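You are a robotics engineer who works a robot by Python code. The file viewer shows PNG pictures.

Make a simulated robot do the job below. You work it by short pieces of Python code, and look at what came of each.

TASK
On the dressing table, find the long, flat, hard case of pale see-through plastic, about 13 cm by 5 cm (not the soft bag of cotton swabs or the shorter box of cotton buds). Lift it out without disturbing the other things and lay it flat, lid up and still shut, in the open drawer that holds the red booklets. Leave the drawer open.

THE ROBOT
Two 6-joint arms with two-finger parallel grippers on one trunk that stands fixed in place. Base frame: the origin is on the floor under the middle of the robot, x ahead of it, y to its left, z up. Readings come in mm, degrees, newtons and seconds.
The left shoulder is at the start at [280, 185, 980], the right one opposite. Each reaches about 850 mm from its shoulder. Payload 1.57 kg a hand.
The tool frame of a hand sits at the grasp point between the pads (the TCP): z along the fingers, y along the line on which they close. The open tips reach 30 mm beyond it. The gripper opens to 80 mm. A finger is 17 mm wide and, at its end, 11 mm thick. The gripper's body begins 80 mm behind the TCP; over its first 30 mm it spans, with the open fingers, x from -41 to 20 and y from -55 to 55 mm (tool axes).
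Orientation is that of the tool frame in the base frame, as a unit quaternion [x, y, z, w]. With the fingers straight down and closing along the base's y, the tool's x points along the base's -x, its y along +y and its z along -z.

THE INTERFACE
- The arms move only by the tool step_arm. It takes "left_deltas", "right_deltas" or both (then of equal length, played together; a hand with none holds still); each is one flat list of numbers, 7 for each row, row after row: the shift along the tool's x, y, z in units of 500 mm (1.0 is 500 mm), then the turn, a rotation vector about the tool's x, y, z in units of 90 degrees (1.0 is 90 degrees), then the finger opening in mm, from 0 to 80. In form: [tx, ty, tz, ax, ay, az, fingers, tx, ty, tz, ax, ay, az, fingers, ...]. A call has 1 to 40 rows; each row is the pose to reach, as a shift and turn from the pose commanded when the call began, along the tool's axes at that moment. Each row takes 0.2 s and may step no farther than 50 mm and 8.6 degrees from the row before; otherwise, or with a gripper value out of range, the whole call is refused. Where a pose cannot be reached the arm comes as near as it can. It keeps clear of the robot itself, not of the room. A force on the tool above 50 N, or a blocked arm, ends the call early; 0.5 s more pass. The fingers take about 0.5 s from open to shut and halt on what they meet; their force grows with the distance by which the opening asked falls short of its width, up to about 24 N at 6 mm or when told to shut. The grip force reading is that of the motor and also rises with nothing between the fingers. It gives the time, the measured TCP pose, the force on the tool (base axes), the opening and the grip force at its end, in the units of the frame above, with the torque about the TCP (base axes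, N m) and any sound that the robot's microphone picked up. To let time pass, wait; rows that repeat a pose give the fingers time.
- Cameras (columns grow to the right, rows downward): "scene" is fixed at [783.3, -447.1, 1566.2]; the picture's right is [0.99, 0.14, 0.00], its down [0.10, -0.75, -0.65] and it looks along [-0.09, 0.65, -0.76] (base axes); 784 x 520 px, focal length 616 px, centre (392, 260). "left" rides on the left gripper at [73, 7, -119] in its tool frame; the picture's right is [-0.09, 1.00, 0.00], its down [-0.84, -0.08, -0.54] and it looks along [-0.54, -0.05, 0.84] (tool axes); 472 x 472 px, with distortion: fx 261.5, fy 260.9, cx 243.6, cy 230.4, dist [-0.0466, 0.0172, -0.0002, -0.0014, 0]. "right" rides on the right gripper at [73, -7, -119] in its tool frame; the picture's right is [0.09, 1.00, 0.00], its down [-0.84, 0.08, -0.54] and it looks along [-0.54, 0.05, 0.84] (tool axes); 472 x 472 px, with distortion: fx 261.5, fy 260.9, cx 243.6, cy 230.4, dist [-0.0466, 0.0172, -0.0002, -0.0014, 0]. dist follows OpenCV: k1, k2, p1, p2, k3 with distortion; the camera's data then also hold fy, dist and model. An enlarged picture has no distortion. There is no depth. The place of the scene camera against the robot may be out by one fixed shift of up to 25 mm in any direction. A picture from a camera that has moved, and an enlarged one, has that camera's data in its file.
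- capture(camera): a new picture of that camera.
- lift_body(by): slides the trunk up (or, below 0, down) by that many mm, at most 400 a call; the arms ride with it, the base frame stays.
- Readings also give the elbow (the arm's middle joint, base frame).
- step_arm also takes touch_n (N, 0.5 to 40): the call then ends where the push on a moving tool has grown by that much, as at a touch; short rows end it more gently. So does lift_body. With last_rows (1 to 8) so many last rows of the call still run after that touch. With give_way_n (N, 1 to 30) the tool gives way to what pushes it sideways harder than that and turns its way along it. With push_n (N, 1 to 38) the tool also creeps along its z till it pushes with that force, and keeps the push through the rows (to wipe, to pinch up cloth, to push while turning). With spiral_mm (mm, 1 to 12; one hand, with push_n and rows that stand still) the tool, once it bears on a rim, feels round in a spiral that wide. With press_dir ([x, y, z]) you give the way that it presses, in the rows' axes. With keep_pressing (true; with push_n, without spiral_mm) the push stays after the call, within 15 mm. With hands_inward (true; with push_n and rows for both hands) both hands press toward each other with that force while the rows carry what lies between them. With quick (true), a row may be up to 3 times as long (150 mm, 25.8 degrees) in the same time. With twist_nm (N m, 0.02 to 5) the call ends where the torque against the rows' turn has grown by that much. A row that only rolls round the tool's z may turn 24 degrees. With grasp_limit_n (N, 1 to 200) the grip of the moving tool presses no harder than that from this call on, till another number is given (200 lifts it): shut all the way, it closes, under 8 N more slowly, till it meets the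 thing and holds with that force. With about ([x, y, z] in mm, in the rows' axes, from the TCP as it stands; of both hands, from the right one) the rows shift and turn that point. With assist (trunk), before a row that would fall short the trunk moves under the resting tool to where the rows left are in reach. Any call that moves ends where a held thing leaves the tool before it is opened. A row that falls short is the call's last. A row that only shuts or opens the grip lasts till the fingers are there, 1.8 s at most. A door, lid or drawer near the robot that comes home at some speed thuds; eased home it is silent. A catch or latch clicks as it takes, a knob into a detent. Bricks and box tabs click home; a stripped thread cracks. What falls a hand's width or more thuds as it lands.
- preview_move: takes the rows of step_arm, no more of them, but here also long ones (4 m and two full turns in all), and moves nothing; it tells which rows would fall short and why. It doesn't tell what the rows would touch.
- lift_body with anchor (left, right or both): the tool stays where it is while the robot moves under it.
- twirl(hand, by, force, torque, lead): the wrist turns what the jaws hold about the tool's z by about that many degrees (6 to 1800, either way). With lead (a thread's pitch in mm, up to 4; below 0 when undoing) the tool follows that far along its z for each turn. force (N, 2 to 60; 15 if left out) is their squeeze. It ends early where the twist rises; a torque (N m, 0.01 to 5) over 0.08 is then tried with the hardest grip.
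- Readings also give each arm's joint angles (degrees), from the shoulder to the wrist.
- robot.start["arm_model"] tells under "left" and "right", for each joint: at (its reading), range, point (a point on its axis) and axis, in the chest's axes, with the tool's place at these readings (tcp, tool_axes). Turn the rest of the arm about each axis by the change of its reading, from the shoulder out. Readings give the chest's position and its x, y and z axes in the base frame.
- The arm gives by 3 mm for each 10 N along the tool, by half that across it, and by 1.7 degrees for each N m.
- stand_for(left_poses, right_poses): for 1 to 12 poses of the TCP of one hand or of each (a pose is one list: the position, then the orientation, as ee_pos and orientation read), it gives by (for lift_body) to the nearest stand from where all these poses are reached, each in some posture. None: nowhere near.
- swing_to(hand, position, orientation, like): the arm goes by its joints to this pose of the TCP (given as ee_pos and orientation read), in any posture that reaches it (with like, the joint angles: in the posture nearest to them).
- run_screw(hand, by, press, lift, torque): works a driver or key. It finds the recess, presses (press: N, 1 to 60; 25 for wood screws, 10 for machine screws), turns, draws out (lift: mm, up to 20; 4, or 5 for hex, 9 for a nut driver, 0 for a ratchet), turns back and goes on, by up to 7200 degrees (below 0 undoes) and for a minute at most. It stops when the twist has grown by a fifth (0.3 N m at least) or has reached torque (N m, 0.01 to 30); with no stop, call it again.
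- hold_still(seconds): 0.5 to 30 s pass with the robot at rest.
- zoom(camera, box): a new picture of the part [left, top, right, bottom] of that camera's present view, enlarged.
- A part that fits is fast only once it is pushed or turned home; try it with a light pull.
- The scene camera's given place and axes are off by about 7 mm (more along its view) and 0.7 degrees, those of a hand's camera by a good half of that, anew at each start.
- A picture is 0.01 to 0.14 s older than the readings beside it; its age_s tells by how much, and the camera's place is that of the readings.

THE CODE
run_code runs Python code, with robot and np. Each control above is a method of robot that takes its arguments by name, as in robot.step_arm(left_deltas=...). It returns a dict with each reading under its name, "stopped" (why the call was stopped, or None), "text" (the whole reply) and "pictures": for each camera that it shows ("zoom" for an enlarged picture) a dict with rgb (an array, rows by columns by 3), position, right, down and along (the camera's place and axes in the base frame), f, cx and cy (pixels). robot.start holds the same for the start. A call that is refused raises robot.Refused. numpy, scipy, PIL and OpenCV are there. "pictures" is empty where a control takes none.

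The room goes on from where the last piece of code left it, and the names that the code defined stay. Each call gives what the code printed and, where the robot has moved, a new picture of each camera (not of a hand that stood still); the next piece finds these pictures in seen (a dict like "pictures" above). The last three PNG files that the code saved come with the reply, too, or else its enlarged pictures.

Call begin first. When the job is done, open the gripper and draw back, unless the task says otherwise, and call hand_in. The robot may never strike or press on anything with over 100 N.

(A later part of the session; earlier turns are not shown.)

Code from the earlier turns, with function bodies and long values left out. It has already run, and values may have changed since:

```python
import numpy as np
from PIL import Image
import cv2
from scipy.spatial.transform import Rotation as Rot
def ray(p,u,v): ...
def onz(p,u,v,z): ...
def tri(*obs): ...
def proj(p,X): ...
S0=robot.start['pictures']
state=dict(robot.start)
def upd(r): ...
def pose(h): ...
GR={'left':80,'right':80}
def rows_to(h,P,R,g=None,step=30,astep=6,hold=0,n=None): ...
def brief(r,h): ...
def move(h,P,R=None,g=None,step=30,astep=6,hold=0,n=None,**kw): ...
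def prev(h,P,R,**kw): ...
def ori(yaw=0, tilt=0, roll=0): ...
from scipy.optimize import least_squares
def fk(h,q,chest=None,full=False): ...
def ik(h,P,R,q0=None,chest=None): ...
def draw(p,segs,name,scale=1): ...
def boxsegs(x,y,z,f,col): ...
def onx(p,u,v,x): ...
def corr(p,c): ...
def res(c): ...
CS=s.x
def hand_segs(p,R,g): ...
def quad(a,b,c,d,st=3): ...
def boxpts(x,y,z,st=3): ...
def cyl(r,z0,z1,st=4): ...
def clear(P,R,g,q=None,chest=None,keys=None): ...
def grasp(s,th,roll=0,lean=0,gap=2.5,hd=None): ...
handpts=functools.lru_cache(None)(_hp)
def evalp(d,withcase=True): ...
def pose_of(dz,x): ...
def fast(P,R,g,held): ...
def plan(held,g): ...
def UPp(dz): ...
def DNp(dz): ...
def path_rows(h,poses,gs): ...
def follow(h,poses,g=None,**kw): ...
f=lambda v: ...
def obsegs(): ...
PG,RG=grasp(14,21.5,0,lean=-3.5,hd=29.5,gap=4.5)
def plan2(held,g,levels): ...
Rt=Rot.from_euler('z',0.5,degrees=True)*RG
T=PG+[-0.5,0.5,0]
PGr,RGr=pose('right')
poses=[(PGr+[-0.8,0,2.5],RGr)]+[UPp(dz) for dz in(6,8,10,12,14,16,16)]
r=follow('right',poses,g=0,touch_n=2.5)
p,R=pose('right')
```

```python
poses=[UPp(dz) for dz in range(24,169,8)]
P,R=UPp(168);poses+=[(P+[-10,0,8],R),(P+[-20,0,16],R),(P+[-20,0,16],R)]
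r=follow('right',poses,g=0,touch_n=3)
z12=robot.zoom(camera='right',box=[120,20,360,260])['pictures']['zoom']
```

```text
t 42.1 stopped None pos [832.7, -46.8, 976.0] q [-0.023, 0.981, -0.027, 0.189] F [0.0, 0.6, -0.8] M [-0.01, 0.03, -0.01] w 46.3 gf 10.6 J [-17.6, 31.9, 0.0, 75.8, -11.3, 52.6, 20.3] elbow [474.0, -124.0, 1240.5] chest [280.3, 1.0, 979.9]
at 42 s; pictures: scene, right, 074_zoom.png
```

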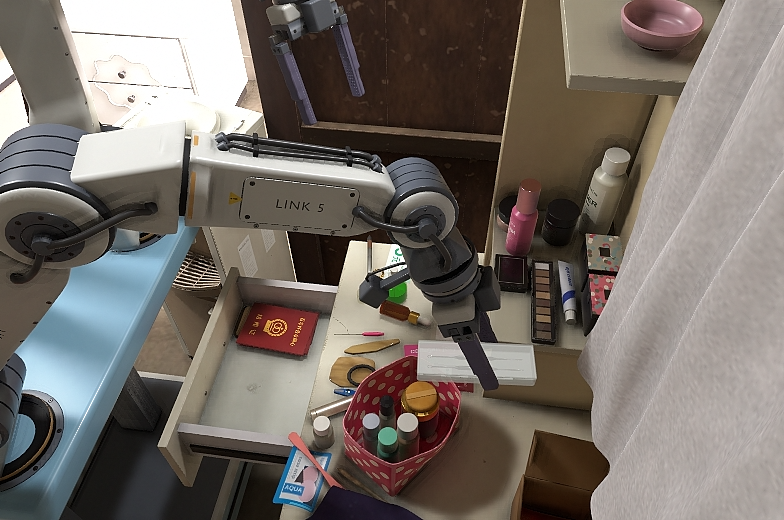

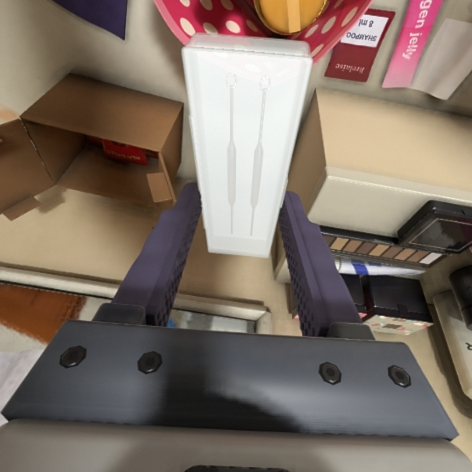

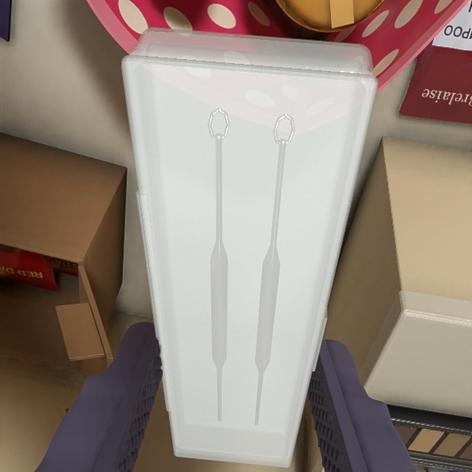

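```python
z12s=robot.zoom(camera='scene',box=[400,310,556,414])['pictures']['zoom']
p,R=pose('right')
uv=np.array([(121.5,57),(378,77),(175,457),(291.5,467.5)])
def pnp(pic,uv,L=135,Wd=46):
    obj=np.array([[-L/2,-Wd/2,0],[-L/2,Wd/2,0],[L/2,-Wd/2,0],[L/2,Wd/2,0]])
    def f(x):
        Rr_=Rot.from_euler('ZYX',x[3:],degrees=True)
        return np.concatenate([proj(pic,x[:3]+Rr_.apply(o))-u for o,u in zip(obj,uv)])
    s=least_squares(f,np.r_[p+[0,0,-18],4,0,0]);return s.x,s.fun
for L,Wd in((135,46),(134,45),(136,46),(135,47)): print(L,Wd,*pnp(z12,uv,L,Wd))
print('tool heading',np.degrees(np.arctan2(-R.apply([0,1,0])[0],R.apply([0,1,0])[1])))
def Rhd(hd): return Rot.from_euler('z',hd-29.5,degrees=True)*RG
q=state['right_joint angles']
for P,hd in[((780,-40,980),-5),((720,-30,980),-25),((660,-20,975),-45),((600,-5,960),-65),((540,10,930),-85),((505,15,880),-92),((505,15,800),-92),((505,15,740),-92),((505,15,688),-92)]:
    q,e=ik('right',np.array(P,float),Rhd(hd),q);T,A,J=fk('right',q,full=True);print(P,hd,q,round(e,1),'elbow',J[3],'wrist',J[5])
```

```text
135 46 [824.3 -47.9 960.3   4.9  -1.2  -0.3] [-0.   0.3  0.1 -0.3  0.2 -0.3 -0.4  0.3]
134 45 [823.  -47.9 962.    4.9  -0.7  -0.4] [-0.1  0.3  0.2 -0.3  0.8 -0.1 -1.   0.3]
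136 46 [824.8 -47.9 960.1   4.9  -0.9  -0.4] [-0.   0.3  0.1 -0.3  0.5 -0.2 -0.7  0.3]
135 47 [825.1 -48.  959.    5.   -1.9  -0.3] [ 0.1  0.4  0.  -0.3 -0.8 -0.5  0.6  0.3]
tool heading 2.006322863613952
(780, -40, 980) -5 [-21.4  23.9   0.   88.3 -16.1  50.7  34.1] 0.0 elbow [ 434.6 -123.4 1265.9] wrist [ 698.3  -20.1 1188.7]
(720, -30, 980) -25 [-28.5  19.2   0.   95.7 -23.3  56.8  64.3] 0.0 elbow [ 404.4 -116.5 1278.7] wrist [ 650.    16.7 1188.7]
(660, -20, 975) -45 [-35.1  16.6   0.  100.6 -24.4  64.6  90.4] 0.0 elbow [ 384.7 -110.5 1284.8] wrist [ 610.2   47.8 1183.7]
(600, -5, 960) -65 [-41.2  16.    0.  104.5 -21.1  70.4 114.6] 0.0 elbow [ 374.1 -101.6 1286. ] wrist [ 576.4   75.7 1168.7]
(540, 10, 930) -85 [-46.3  16.8   0.  109.8 -14.7  71.1 137.6] 0.0 elbow [ 369.4  -90.5 1284.2] wrist [ 545.5   93.9 1138.7]
(505, 15, 880) -92 [-49.5  19.9   0.  117.  -12.   63.  148.2] 0.0 elbow [ 374.4  -73.6 1277. ] wrist [ 520.6   97.6 1088.7]
(505, 15, 800) -92 [-49.5  30.4   0.  120.4 -14.1  49.4 152. ] 0.0 elbow [ 408.   -34.2 1245.5] wrist [ 520.6   97.6 1008.7]
(505, 15, 740) -92 [-49.5  39.7   0.  120.3 -16.6  40.5 155.4] 0.0 elbow [ 434.1   -3.6 1210.3] wrist [520.6  97.6 948.7]
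(505, 15, 688) -92 [-49.5  48.3   0.  118.5 -19.3  34.1 158.9] 0.0 elbow [ 454.8   20.6 1172.2] wrist [520.6  97.6 896.7]
at 42 s; pictures: 076_zoom.png
```

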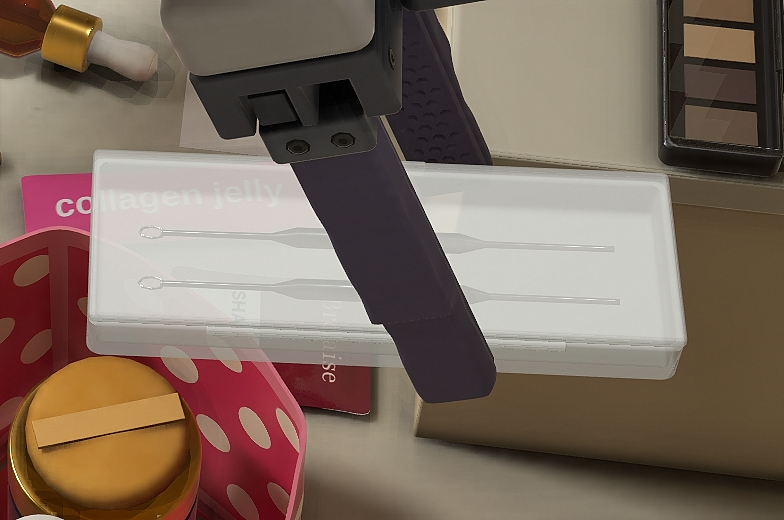

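```python
r=robot.preview_move(left_deltas=rows_to('left',[600,310,1080],ori(-85,0)));print(r['text'])
if 'fall short' not in r['text']: move('left',[600,310,1080],ori(-85,0))
p,R=pose('right')
K=[(p,2),((780,-40,980),-5),((720,-30,980),-25),((660,-20,975),-45),((600,-5,960),-65),((540,8,930),-85),((505.4,11.5,880),-93)]
poses=[]
for (a,ha),(b,hb) in zip(K[:-1],K[1:]):
    for s_ in(.2,.4,.6,.8,1): poses.append((np.array(a)*(1-s_)+np.array(b)*s_,Rhd(ha*(1-s_)+hb*s_)))
poses.append(poses[-1])
r=robot.preview_move(right_deltas=path_rows('right',poses,[0]*len(poses)));print(r['text'])
if 'fall short' not in r['text']: follow('right',poses,g=0)
```

```text
every row is in reach
t 44.3 stopped None pos [599.3, 310.1, 1079.1] q [0.675, 0.738, 0.0, 0.002] F [-0.1, 0.0, -0.2] M [0.01, 0.01, 0.0] w 79.9 gf 0.1 J [21.5, 2.3, 0.0, 95.0, 0.2, 82.6, -106.4] elbow [323.7, 203.5, 1307.6] chest [280.4, 1.1, 979.9]
every row is in reach
t 50.7 stopped None pos [505.1, 10.7, 881.1] q [0.708, 0.681, -0.156, 0.108] F [0.3, -0.3, -1.1] M [-0.01, 0.02, -0.02] w 46.7 gf 10.8 J [-49.1, 19.5, 0.0, 117.4, -11.9, 63.0, 148.5] elbow [375.3, -78.2, 1278.8] chest [280.4, 1.0, 979.9]
at 51 s; pictures: scene, right, left
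```

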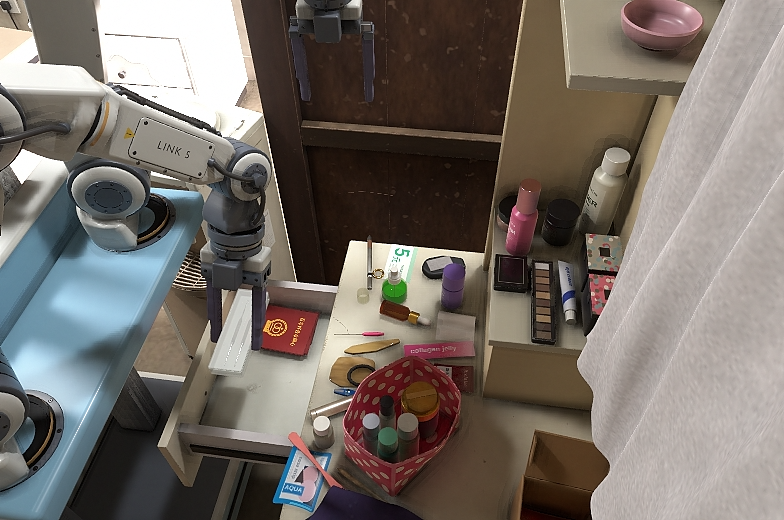

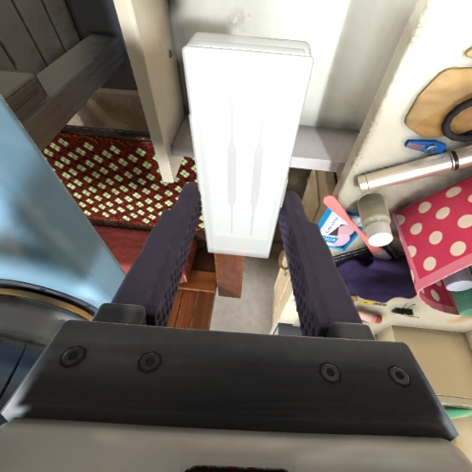

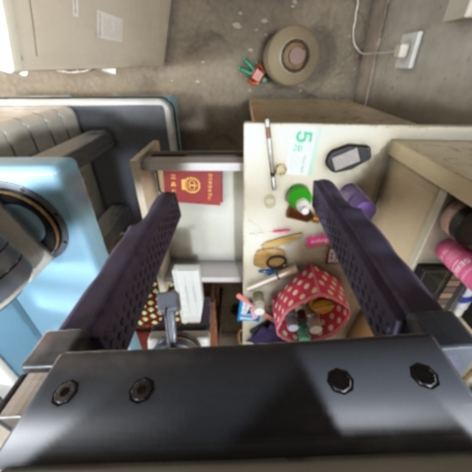

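```python
r=move('right',[505.4,11.5,765],Rhd(-93),g=0,step=15,hold=1,touch_n=3)
za=robot.zoom(camera='scene',box=[140,270,410,490])['pictures']['zoom']
zb=robot.zoom(camera='left',box=[130,140,280,290])['pictures']['zoom']
def foot(z,c=(505,20)): return [([[c[0]+a,c[1]+b,z] for a,b in[(-23,-67.5),(23,-67.5),(23,67.5),(-23,67.5),(-23,-67.5)]],(0,255,0))]
draw(corr(za,CS),foot(653),'o1.png');draw(zb,foot(653),'o2.png',1.5)
```

```text
t 56.0 stopped None pos [505.0, 11.7, 764.3] q [0.707, 0.681, -0.156, 0.108] F [-0.5, 0.0, -0.8] M [-0.01, 0.0, -0.02] w 46.7 gf 11.1 J [-49.1, 35.6, 0.0, 120.9, -15.4, 43.8, 154.3] elbow [424.9, -17.2, 1223.7] chest [280.4, 1.1, 979.9]
at 56 s; pictures: scene, right, o1.png, o2.png
```

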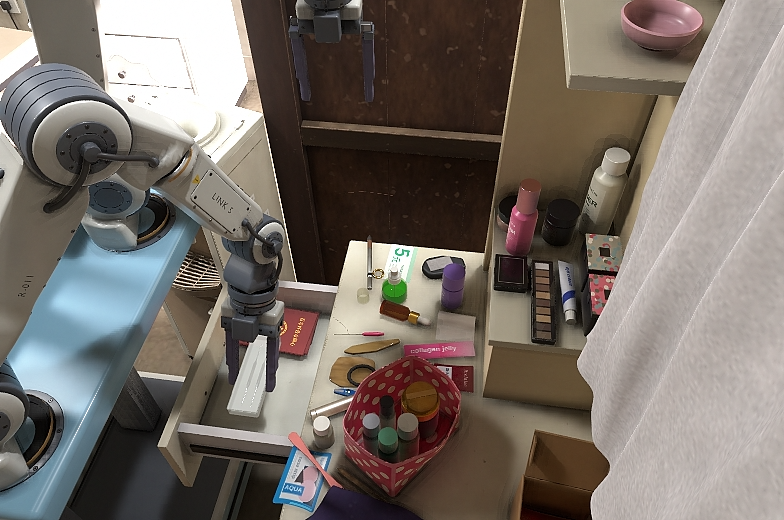

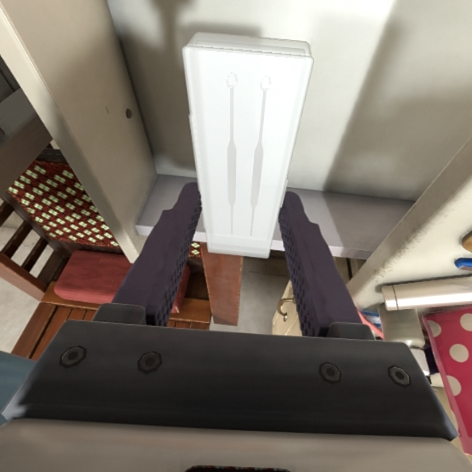

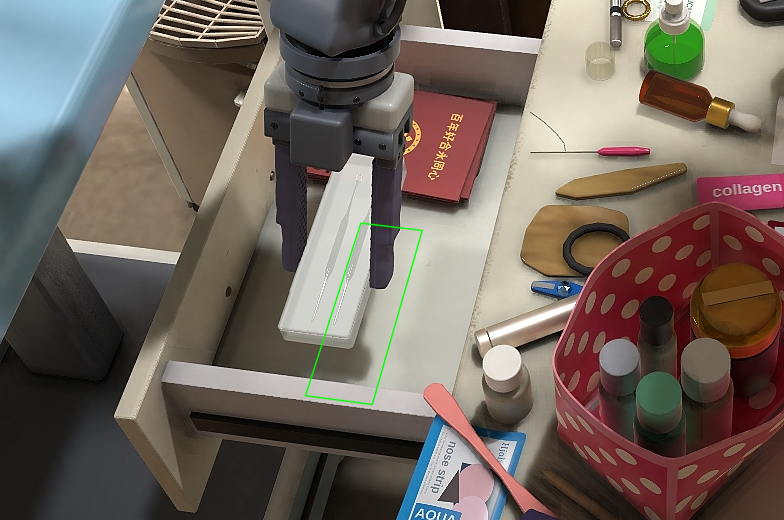

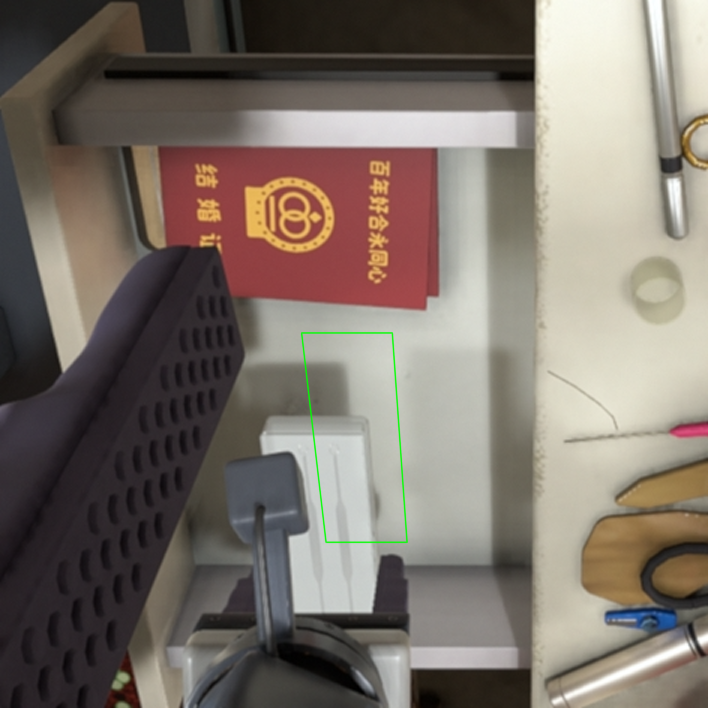

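```python
Rp=Rhd(-92.5)
r=move('right',[505.4,11.5,704],Rp,g=0,step=8,touch_n=2.5)
if not r['stopped']:
    r=move('right',[505.4,11.5,672],Rp,g=0,step=1.0,touch_n=2.0)
r=upd(robot.hold_still(seconds=0.8));brief(r,'right')
za=robot.zoom(camera='scene',box=[170,320,350,460])['pictures']['zoom']
zb=robot.zoom(camera='right',box=[120,20,360,260])['pictures']['zoom']
```

```text
t 58.8 stopped None pos [505.1, 11.2, 704.8] q [0.708, 0.681, -0.156, 0.108] F [0.6, 0.2, -0.3] M [-0.01, 0.01, -0.01] w 46.7 gf 11.3 J [-49.1, 45.3, 0.0, 119.6, -18.3, 35.8, 158.1] elbow [449.2, 8.9, 1187.5] chest [280.4, 1.1, 979.9]
t 63.5 stopped stopped in row 21 (right hand): the force on the tool changed by as much as was asked; the commanded pose now lies on the row's line, as far along as the tool got pos [505.8, 11.1, 686.8] q [0.706, 0.681, -0.16, 0.106] F [0.4, -0.8, 0.1] M [-0.01, 0.0, 0.0] w 46.7 gf 10.5 J [-48.8, 48.7, 0.0, 118.3, -18.8, 34.1, 158.5] elbow [458.9, 18.2, 1169.7] chest [280.4, 1.1, 979.8]
t 64.3 stopped None pos [505.8, 11.2, 686.8] q [0.704, 0.684, -0.16, 0.107] F [0.3, -1.0, 0.3] M [-0.01, -0.03, -0.01] w 46.7 gf 11.1 J [-49.0, 48.7, 0.0, 118.3, -19.1, 34.0, 158.5] elbow [459.3, 19.8, 1168.2] chest [280.4, 1.1, 979.9]
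at 64 s; pictures: scene, right, 089_zoom.png, 090_zoom.png
```

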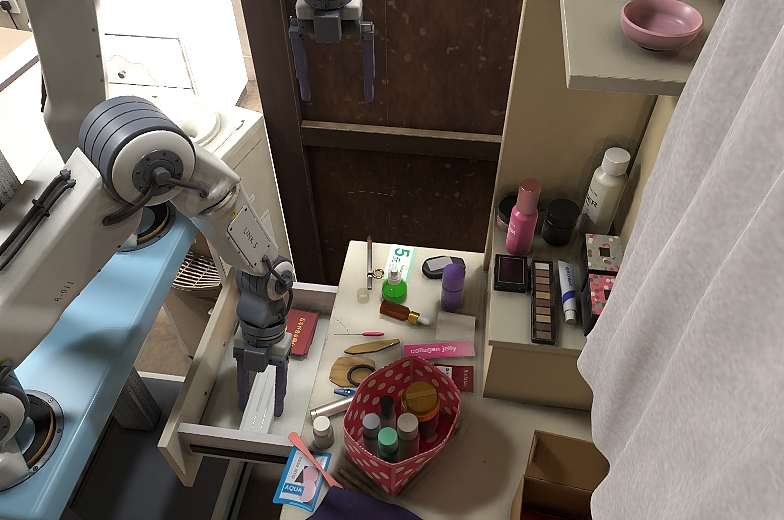

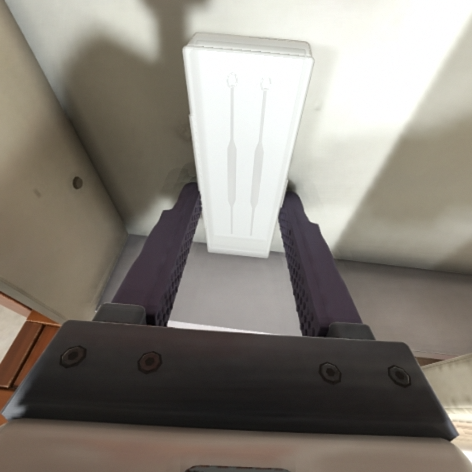

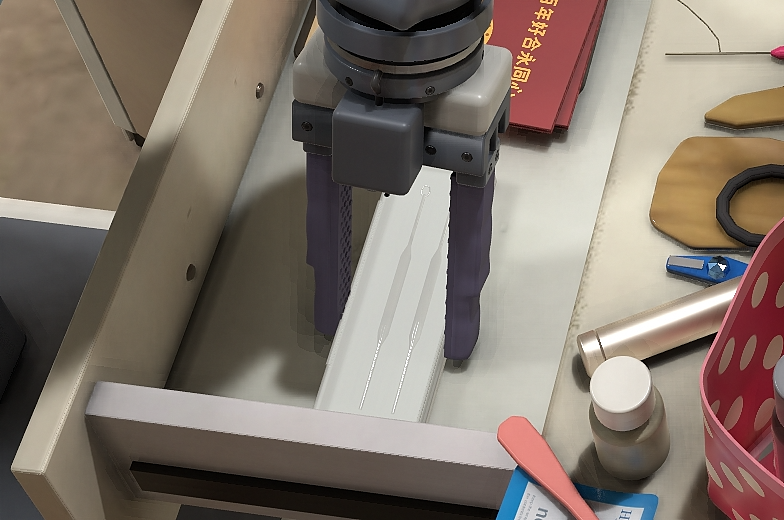

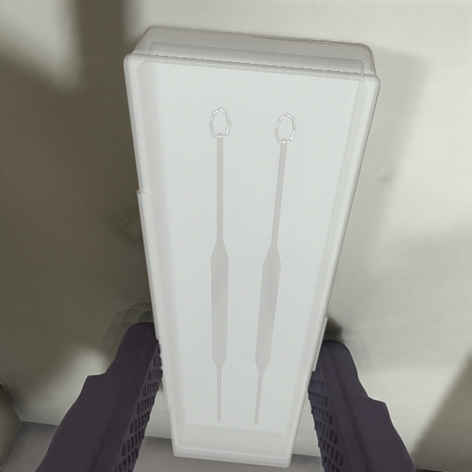

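```python
p,R=pose('right')
r=follow('right',[(p,R),(p,R),(p+[0,0,.5],R),(p+[0,0,.5],R),(p+[0,0,.5],R),(p+[0,0,.5],R)],g=[50,52,56,60,62,62])
p,R=pose('right')
r=move('right',p+[0,0,30],R,g=62,step=5,touch_n=3)
p,R=pose('right')
r=move('right',p+[0,10,90],R,g=62,step=15,hold=1)
za=robot.zoom(camera='scene',box=[140,270,410,490])['pictures']['zoom']
zb=robot.zoom(camera='right',box=[110,0,370,260])['pictures']['zoom']
```

```text
t 66.2 stopped None pos [506.0, 12.4, 685.9] q [0.704, 0.684, -0.16, 0.107] F [-0.3, 0.0, 0.6] M [-0.01, 0.03, -0.01] w 61.6 gf 0.0 J [-49.0, 48.6, 0.0, 118.3, -19.1, 34.1, 158.4] elbow [455.6, 19.5, 1171.4] chest [280.4, 1.1, 979.9]
t 68.2 stopped None pos [506.9, 12.0, 718.4] q [0.704, 0.684, -0.16, 0.107] F [1.4, -0.1, 0.2] M [0.01, 0.0, 0.02] w 61.6 gf 0.0 J [-49.0, 43.5, 0.0, 119.7, -17.4, 37.7, 156.4] elbow [444.7, 6.4, 1194.5] chest [280.4, 1.0, 979.9]
t 70.3 stopped None pos [504.8, 21.7, 806.9] q [0.704, 0.684, -0.16, 0.107] F [-0.5, 0.3, -0.2] M [-0.01, 0.01, -0.01] w 61.6 gf 0.0 J [-50.1, 30.3, 0.0, 118.4, -13.0, 51.7, 151.6] elbow [406.7, -31.5, 1245.8] chest [280.4, 1.1, 979.9]
at 70 s; pictures: scene, right, 095_zoom.png, 096_zoom.png
```

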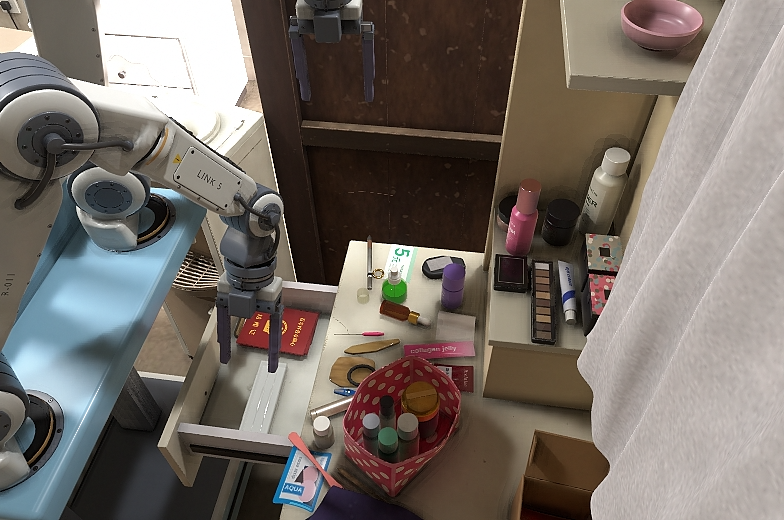

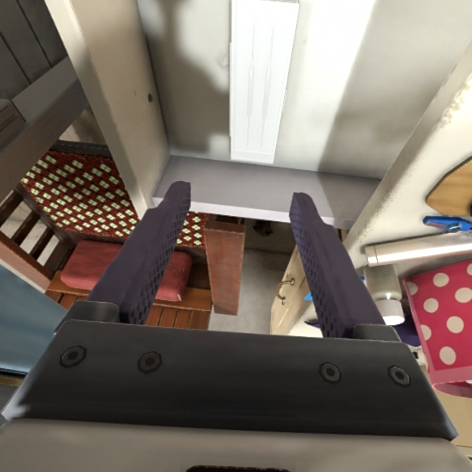

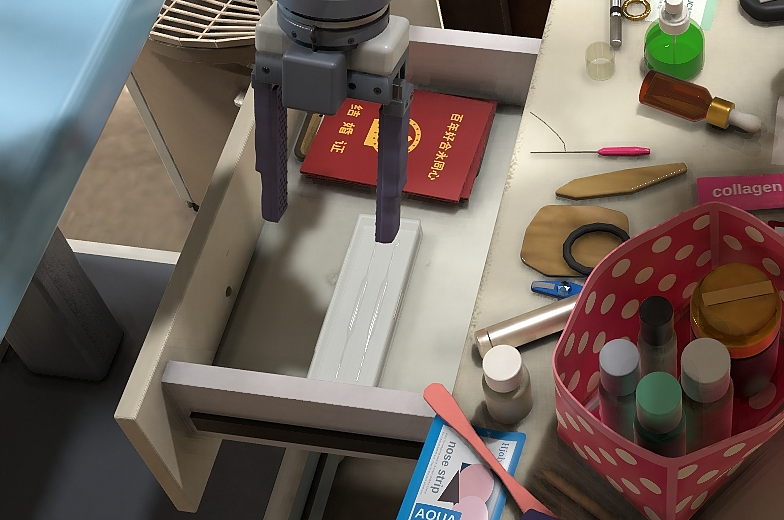

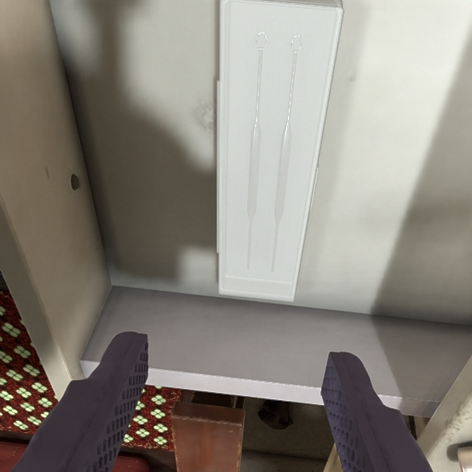

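```python
p,R=pose('right')
move('right',[520,10,960],R,g=80,step=30)
r=robot.preview_move(right_deltas=rows_to('right',[562,-250,1060],ori(0,0),step=20,astep=5));print(r['text'])
if 'fall short' not in r['text']: move('right',[562,-250,1060],ori(0,0),step=20,astep=5)
now=robot.capture(camera='scene')['pictures']['scene']
dif=np.abs(cv2.GaussianBlur(now['rgb'],(3,3),0).astype(int)-cv2.GaussianBlur(S0['scene']['rgb'],(3,3),0).astype(int)).max(2)
Image.fromarray(np.clip(dif*4,0,255).astype(np.uint8)).save('diff.png')
zb=robot.zoom(camera='left',box=[140,150,270,280])['pictures']['zoom']
Image.fromarray(zb['rgb']).resize((800,800),Image.BICUBIC).save('o2.png')
za=robot.zoom(camera='scene',box=[200,340,350,440])['pictures']['zoom']
Image.fromarray(za['rgb']).save('o3.png')
```

```text
t 71.9 stopped None pos [520.5, 10.5, 958.8] q [0.704, 0.684, -0.159, 0.107] F [0.9, 0.9, -0.6] M [0.01, 0.0, 0.03] w 79.8 gf 0.1 J [-47.2, 13.6, 0.0, 107.9, -11.3, 77.9, 143.1] elbow [355.7, -102.4, 1292.7] chest [280.4, 1.1, 979.9]
every row is in reach
t 76.2 stopped None pos [560.2, -248.7, 1061.7] q [0.002, 1.0, 0.0, 0.001] F [-0.1, 0.5, 0.4] M [0.02, -0.03, 0.02] w 79.8 gf 0.0 J [12.9, -7.1, 0.0, 108.6, -0.1, 78.3, -12.6] elbow [273.3, -184.9, 1307.6] chest [280.4, 1.0, 979.9]
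at 76 s; pictures: scene, right, diff.png, o2.png, o3.png
```

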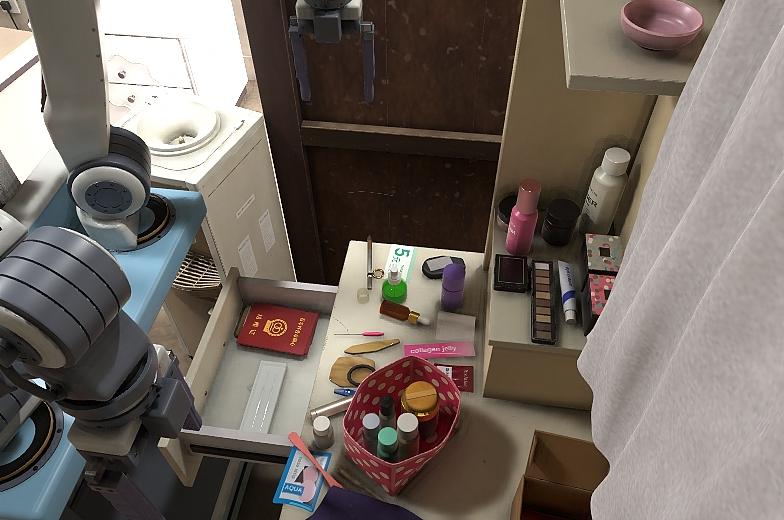

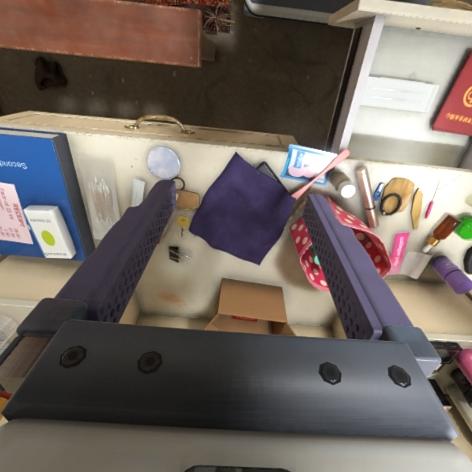

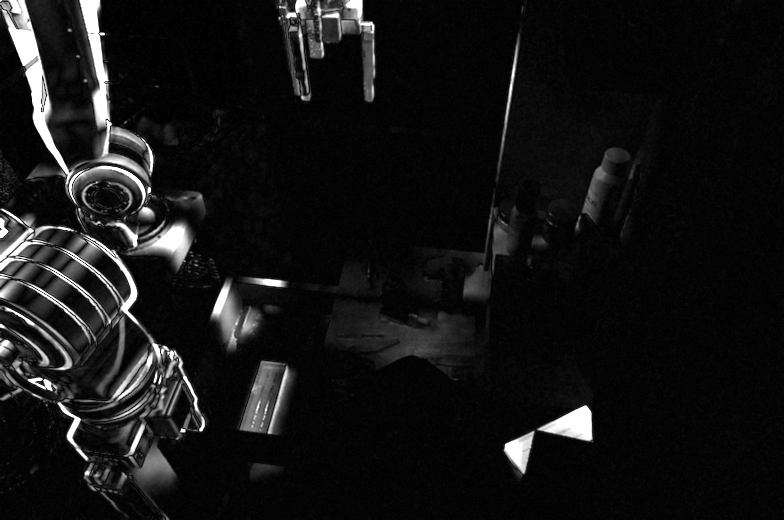

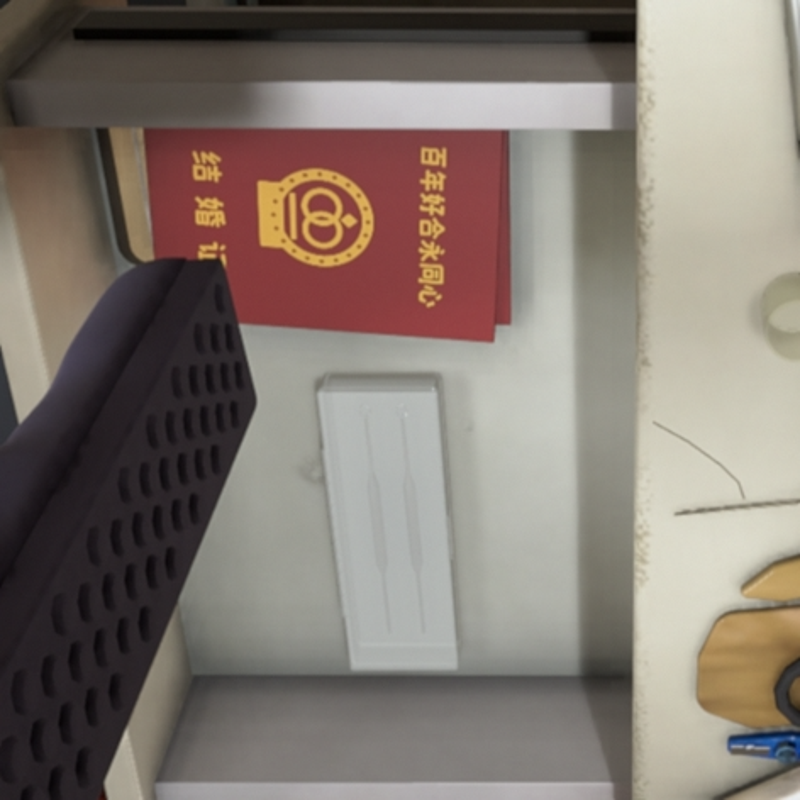

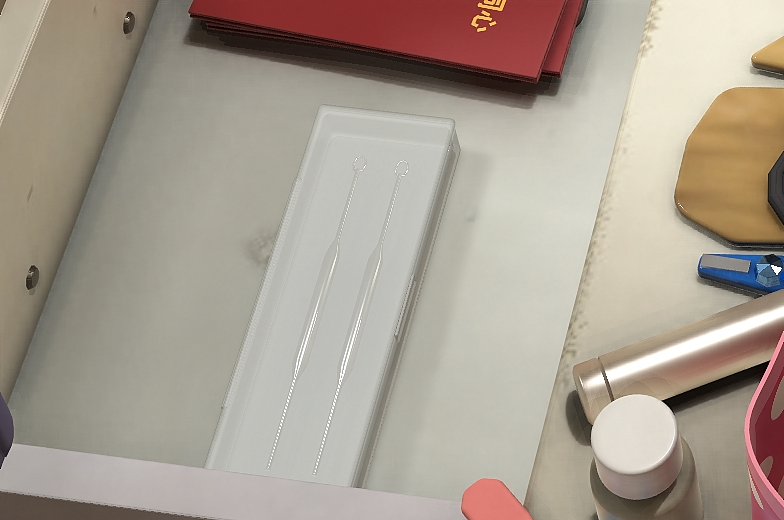

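Request:
hand_in()

```text
Handed in.
```

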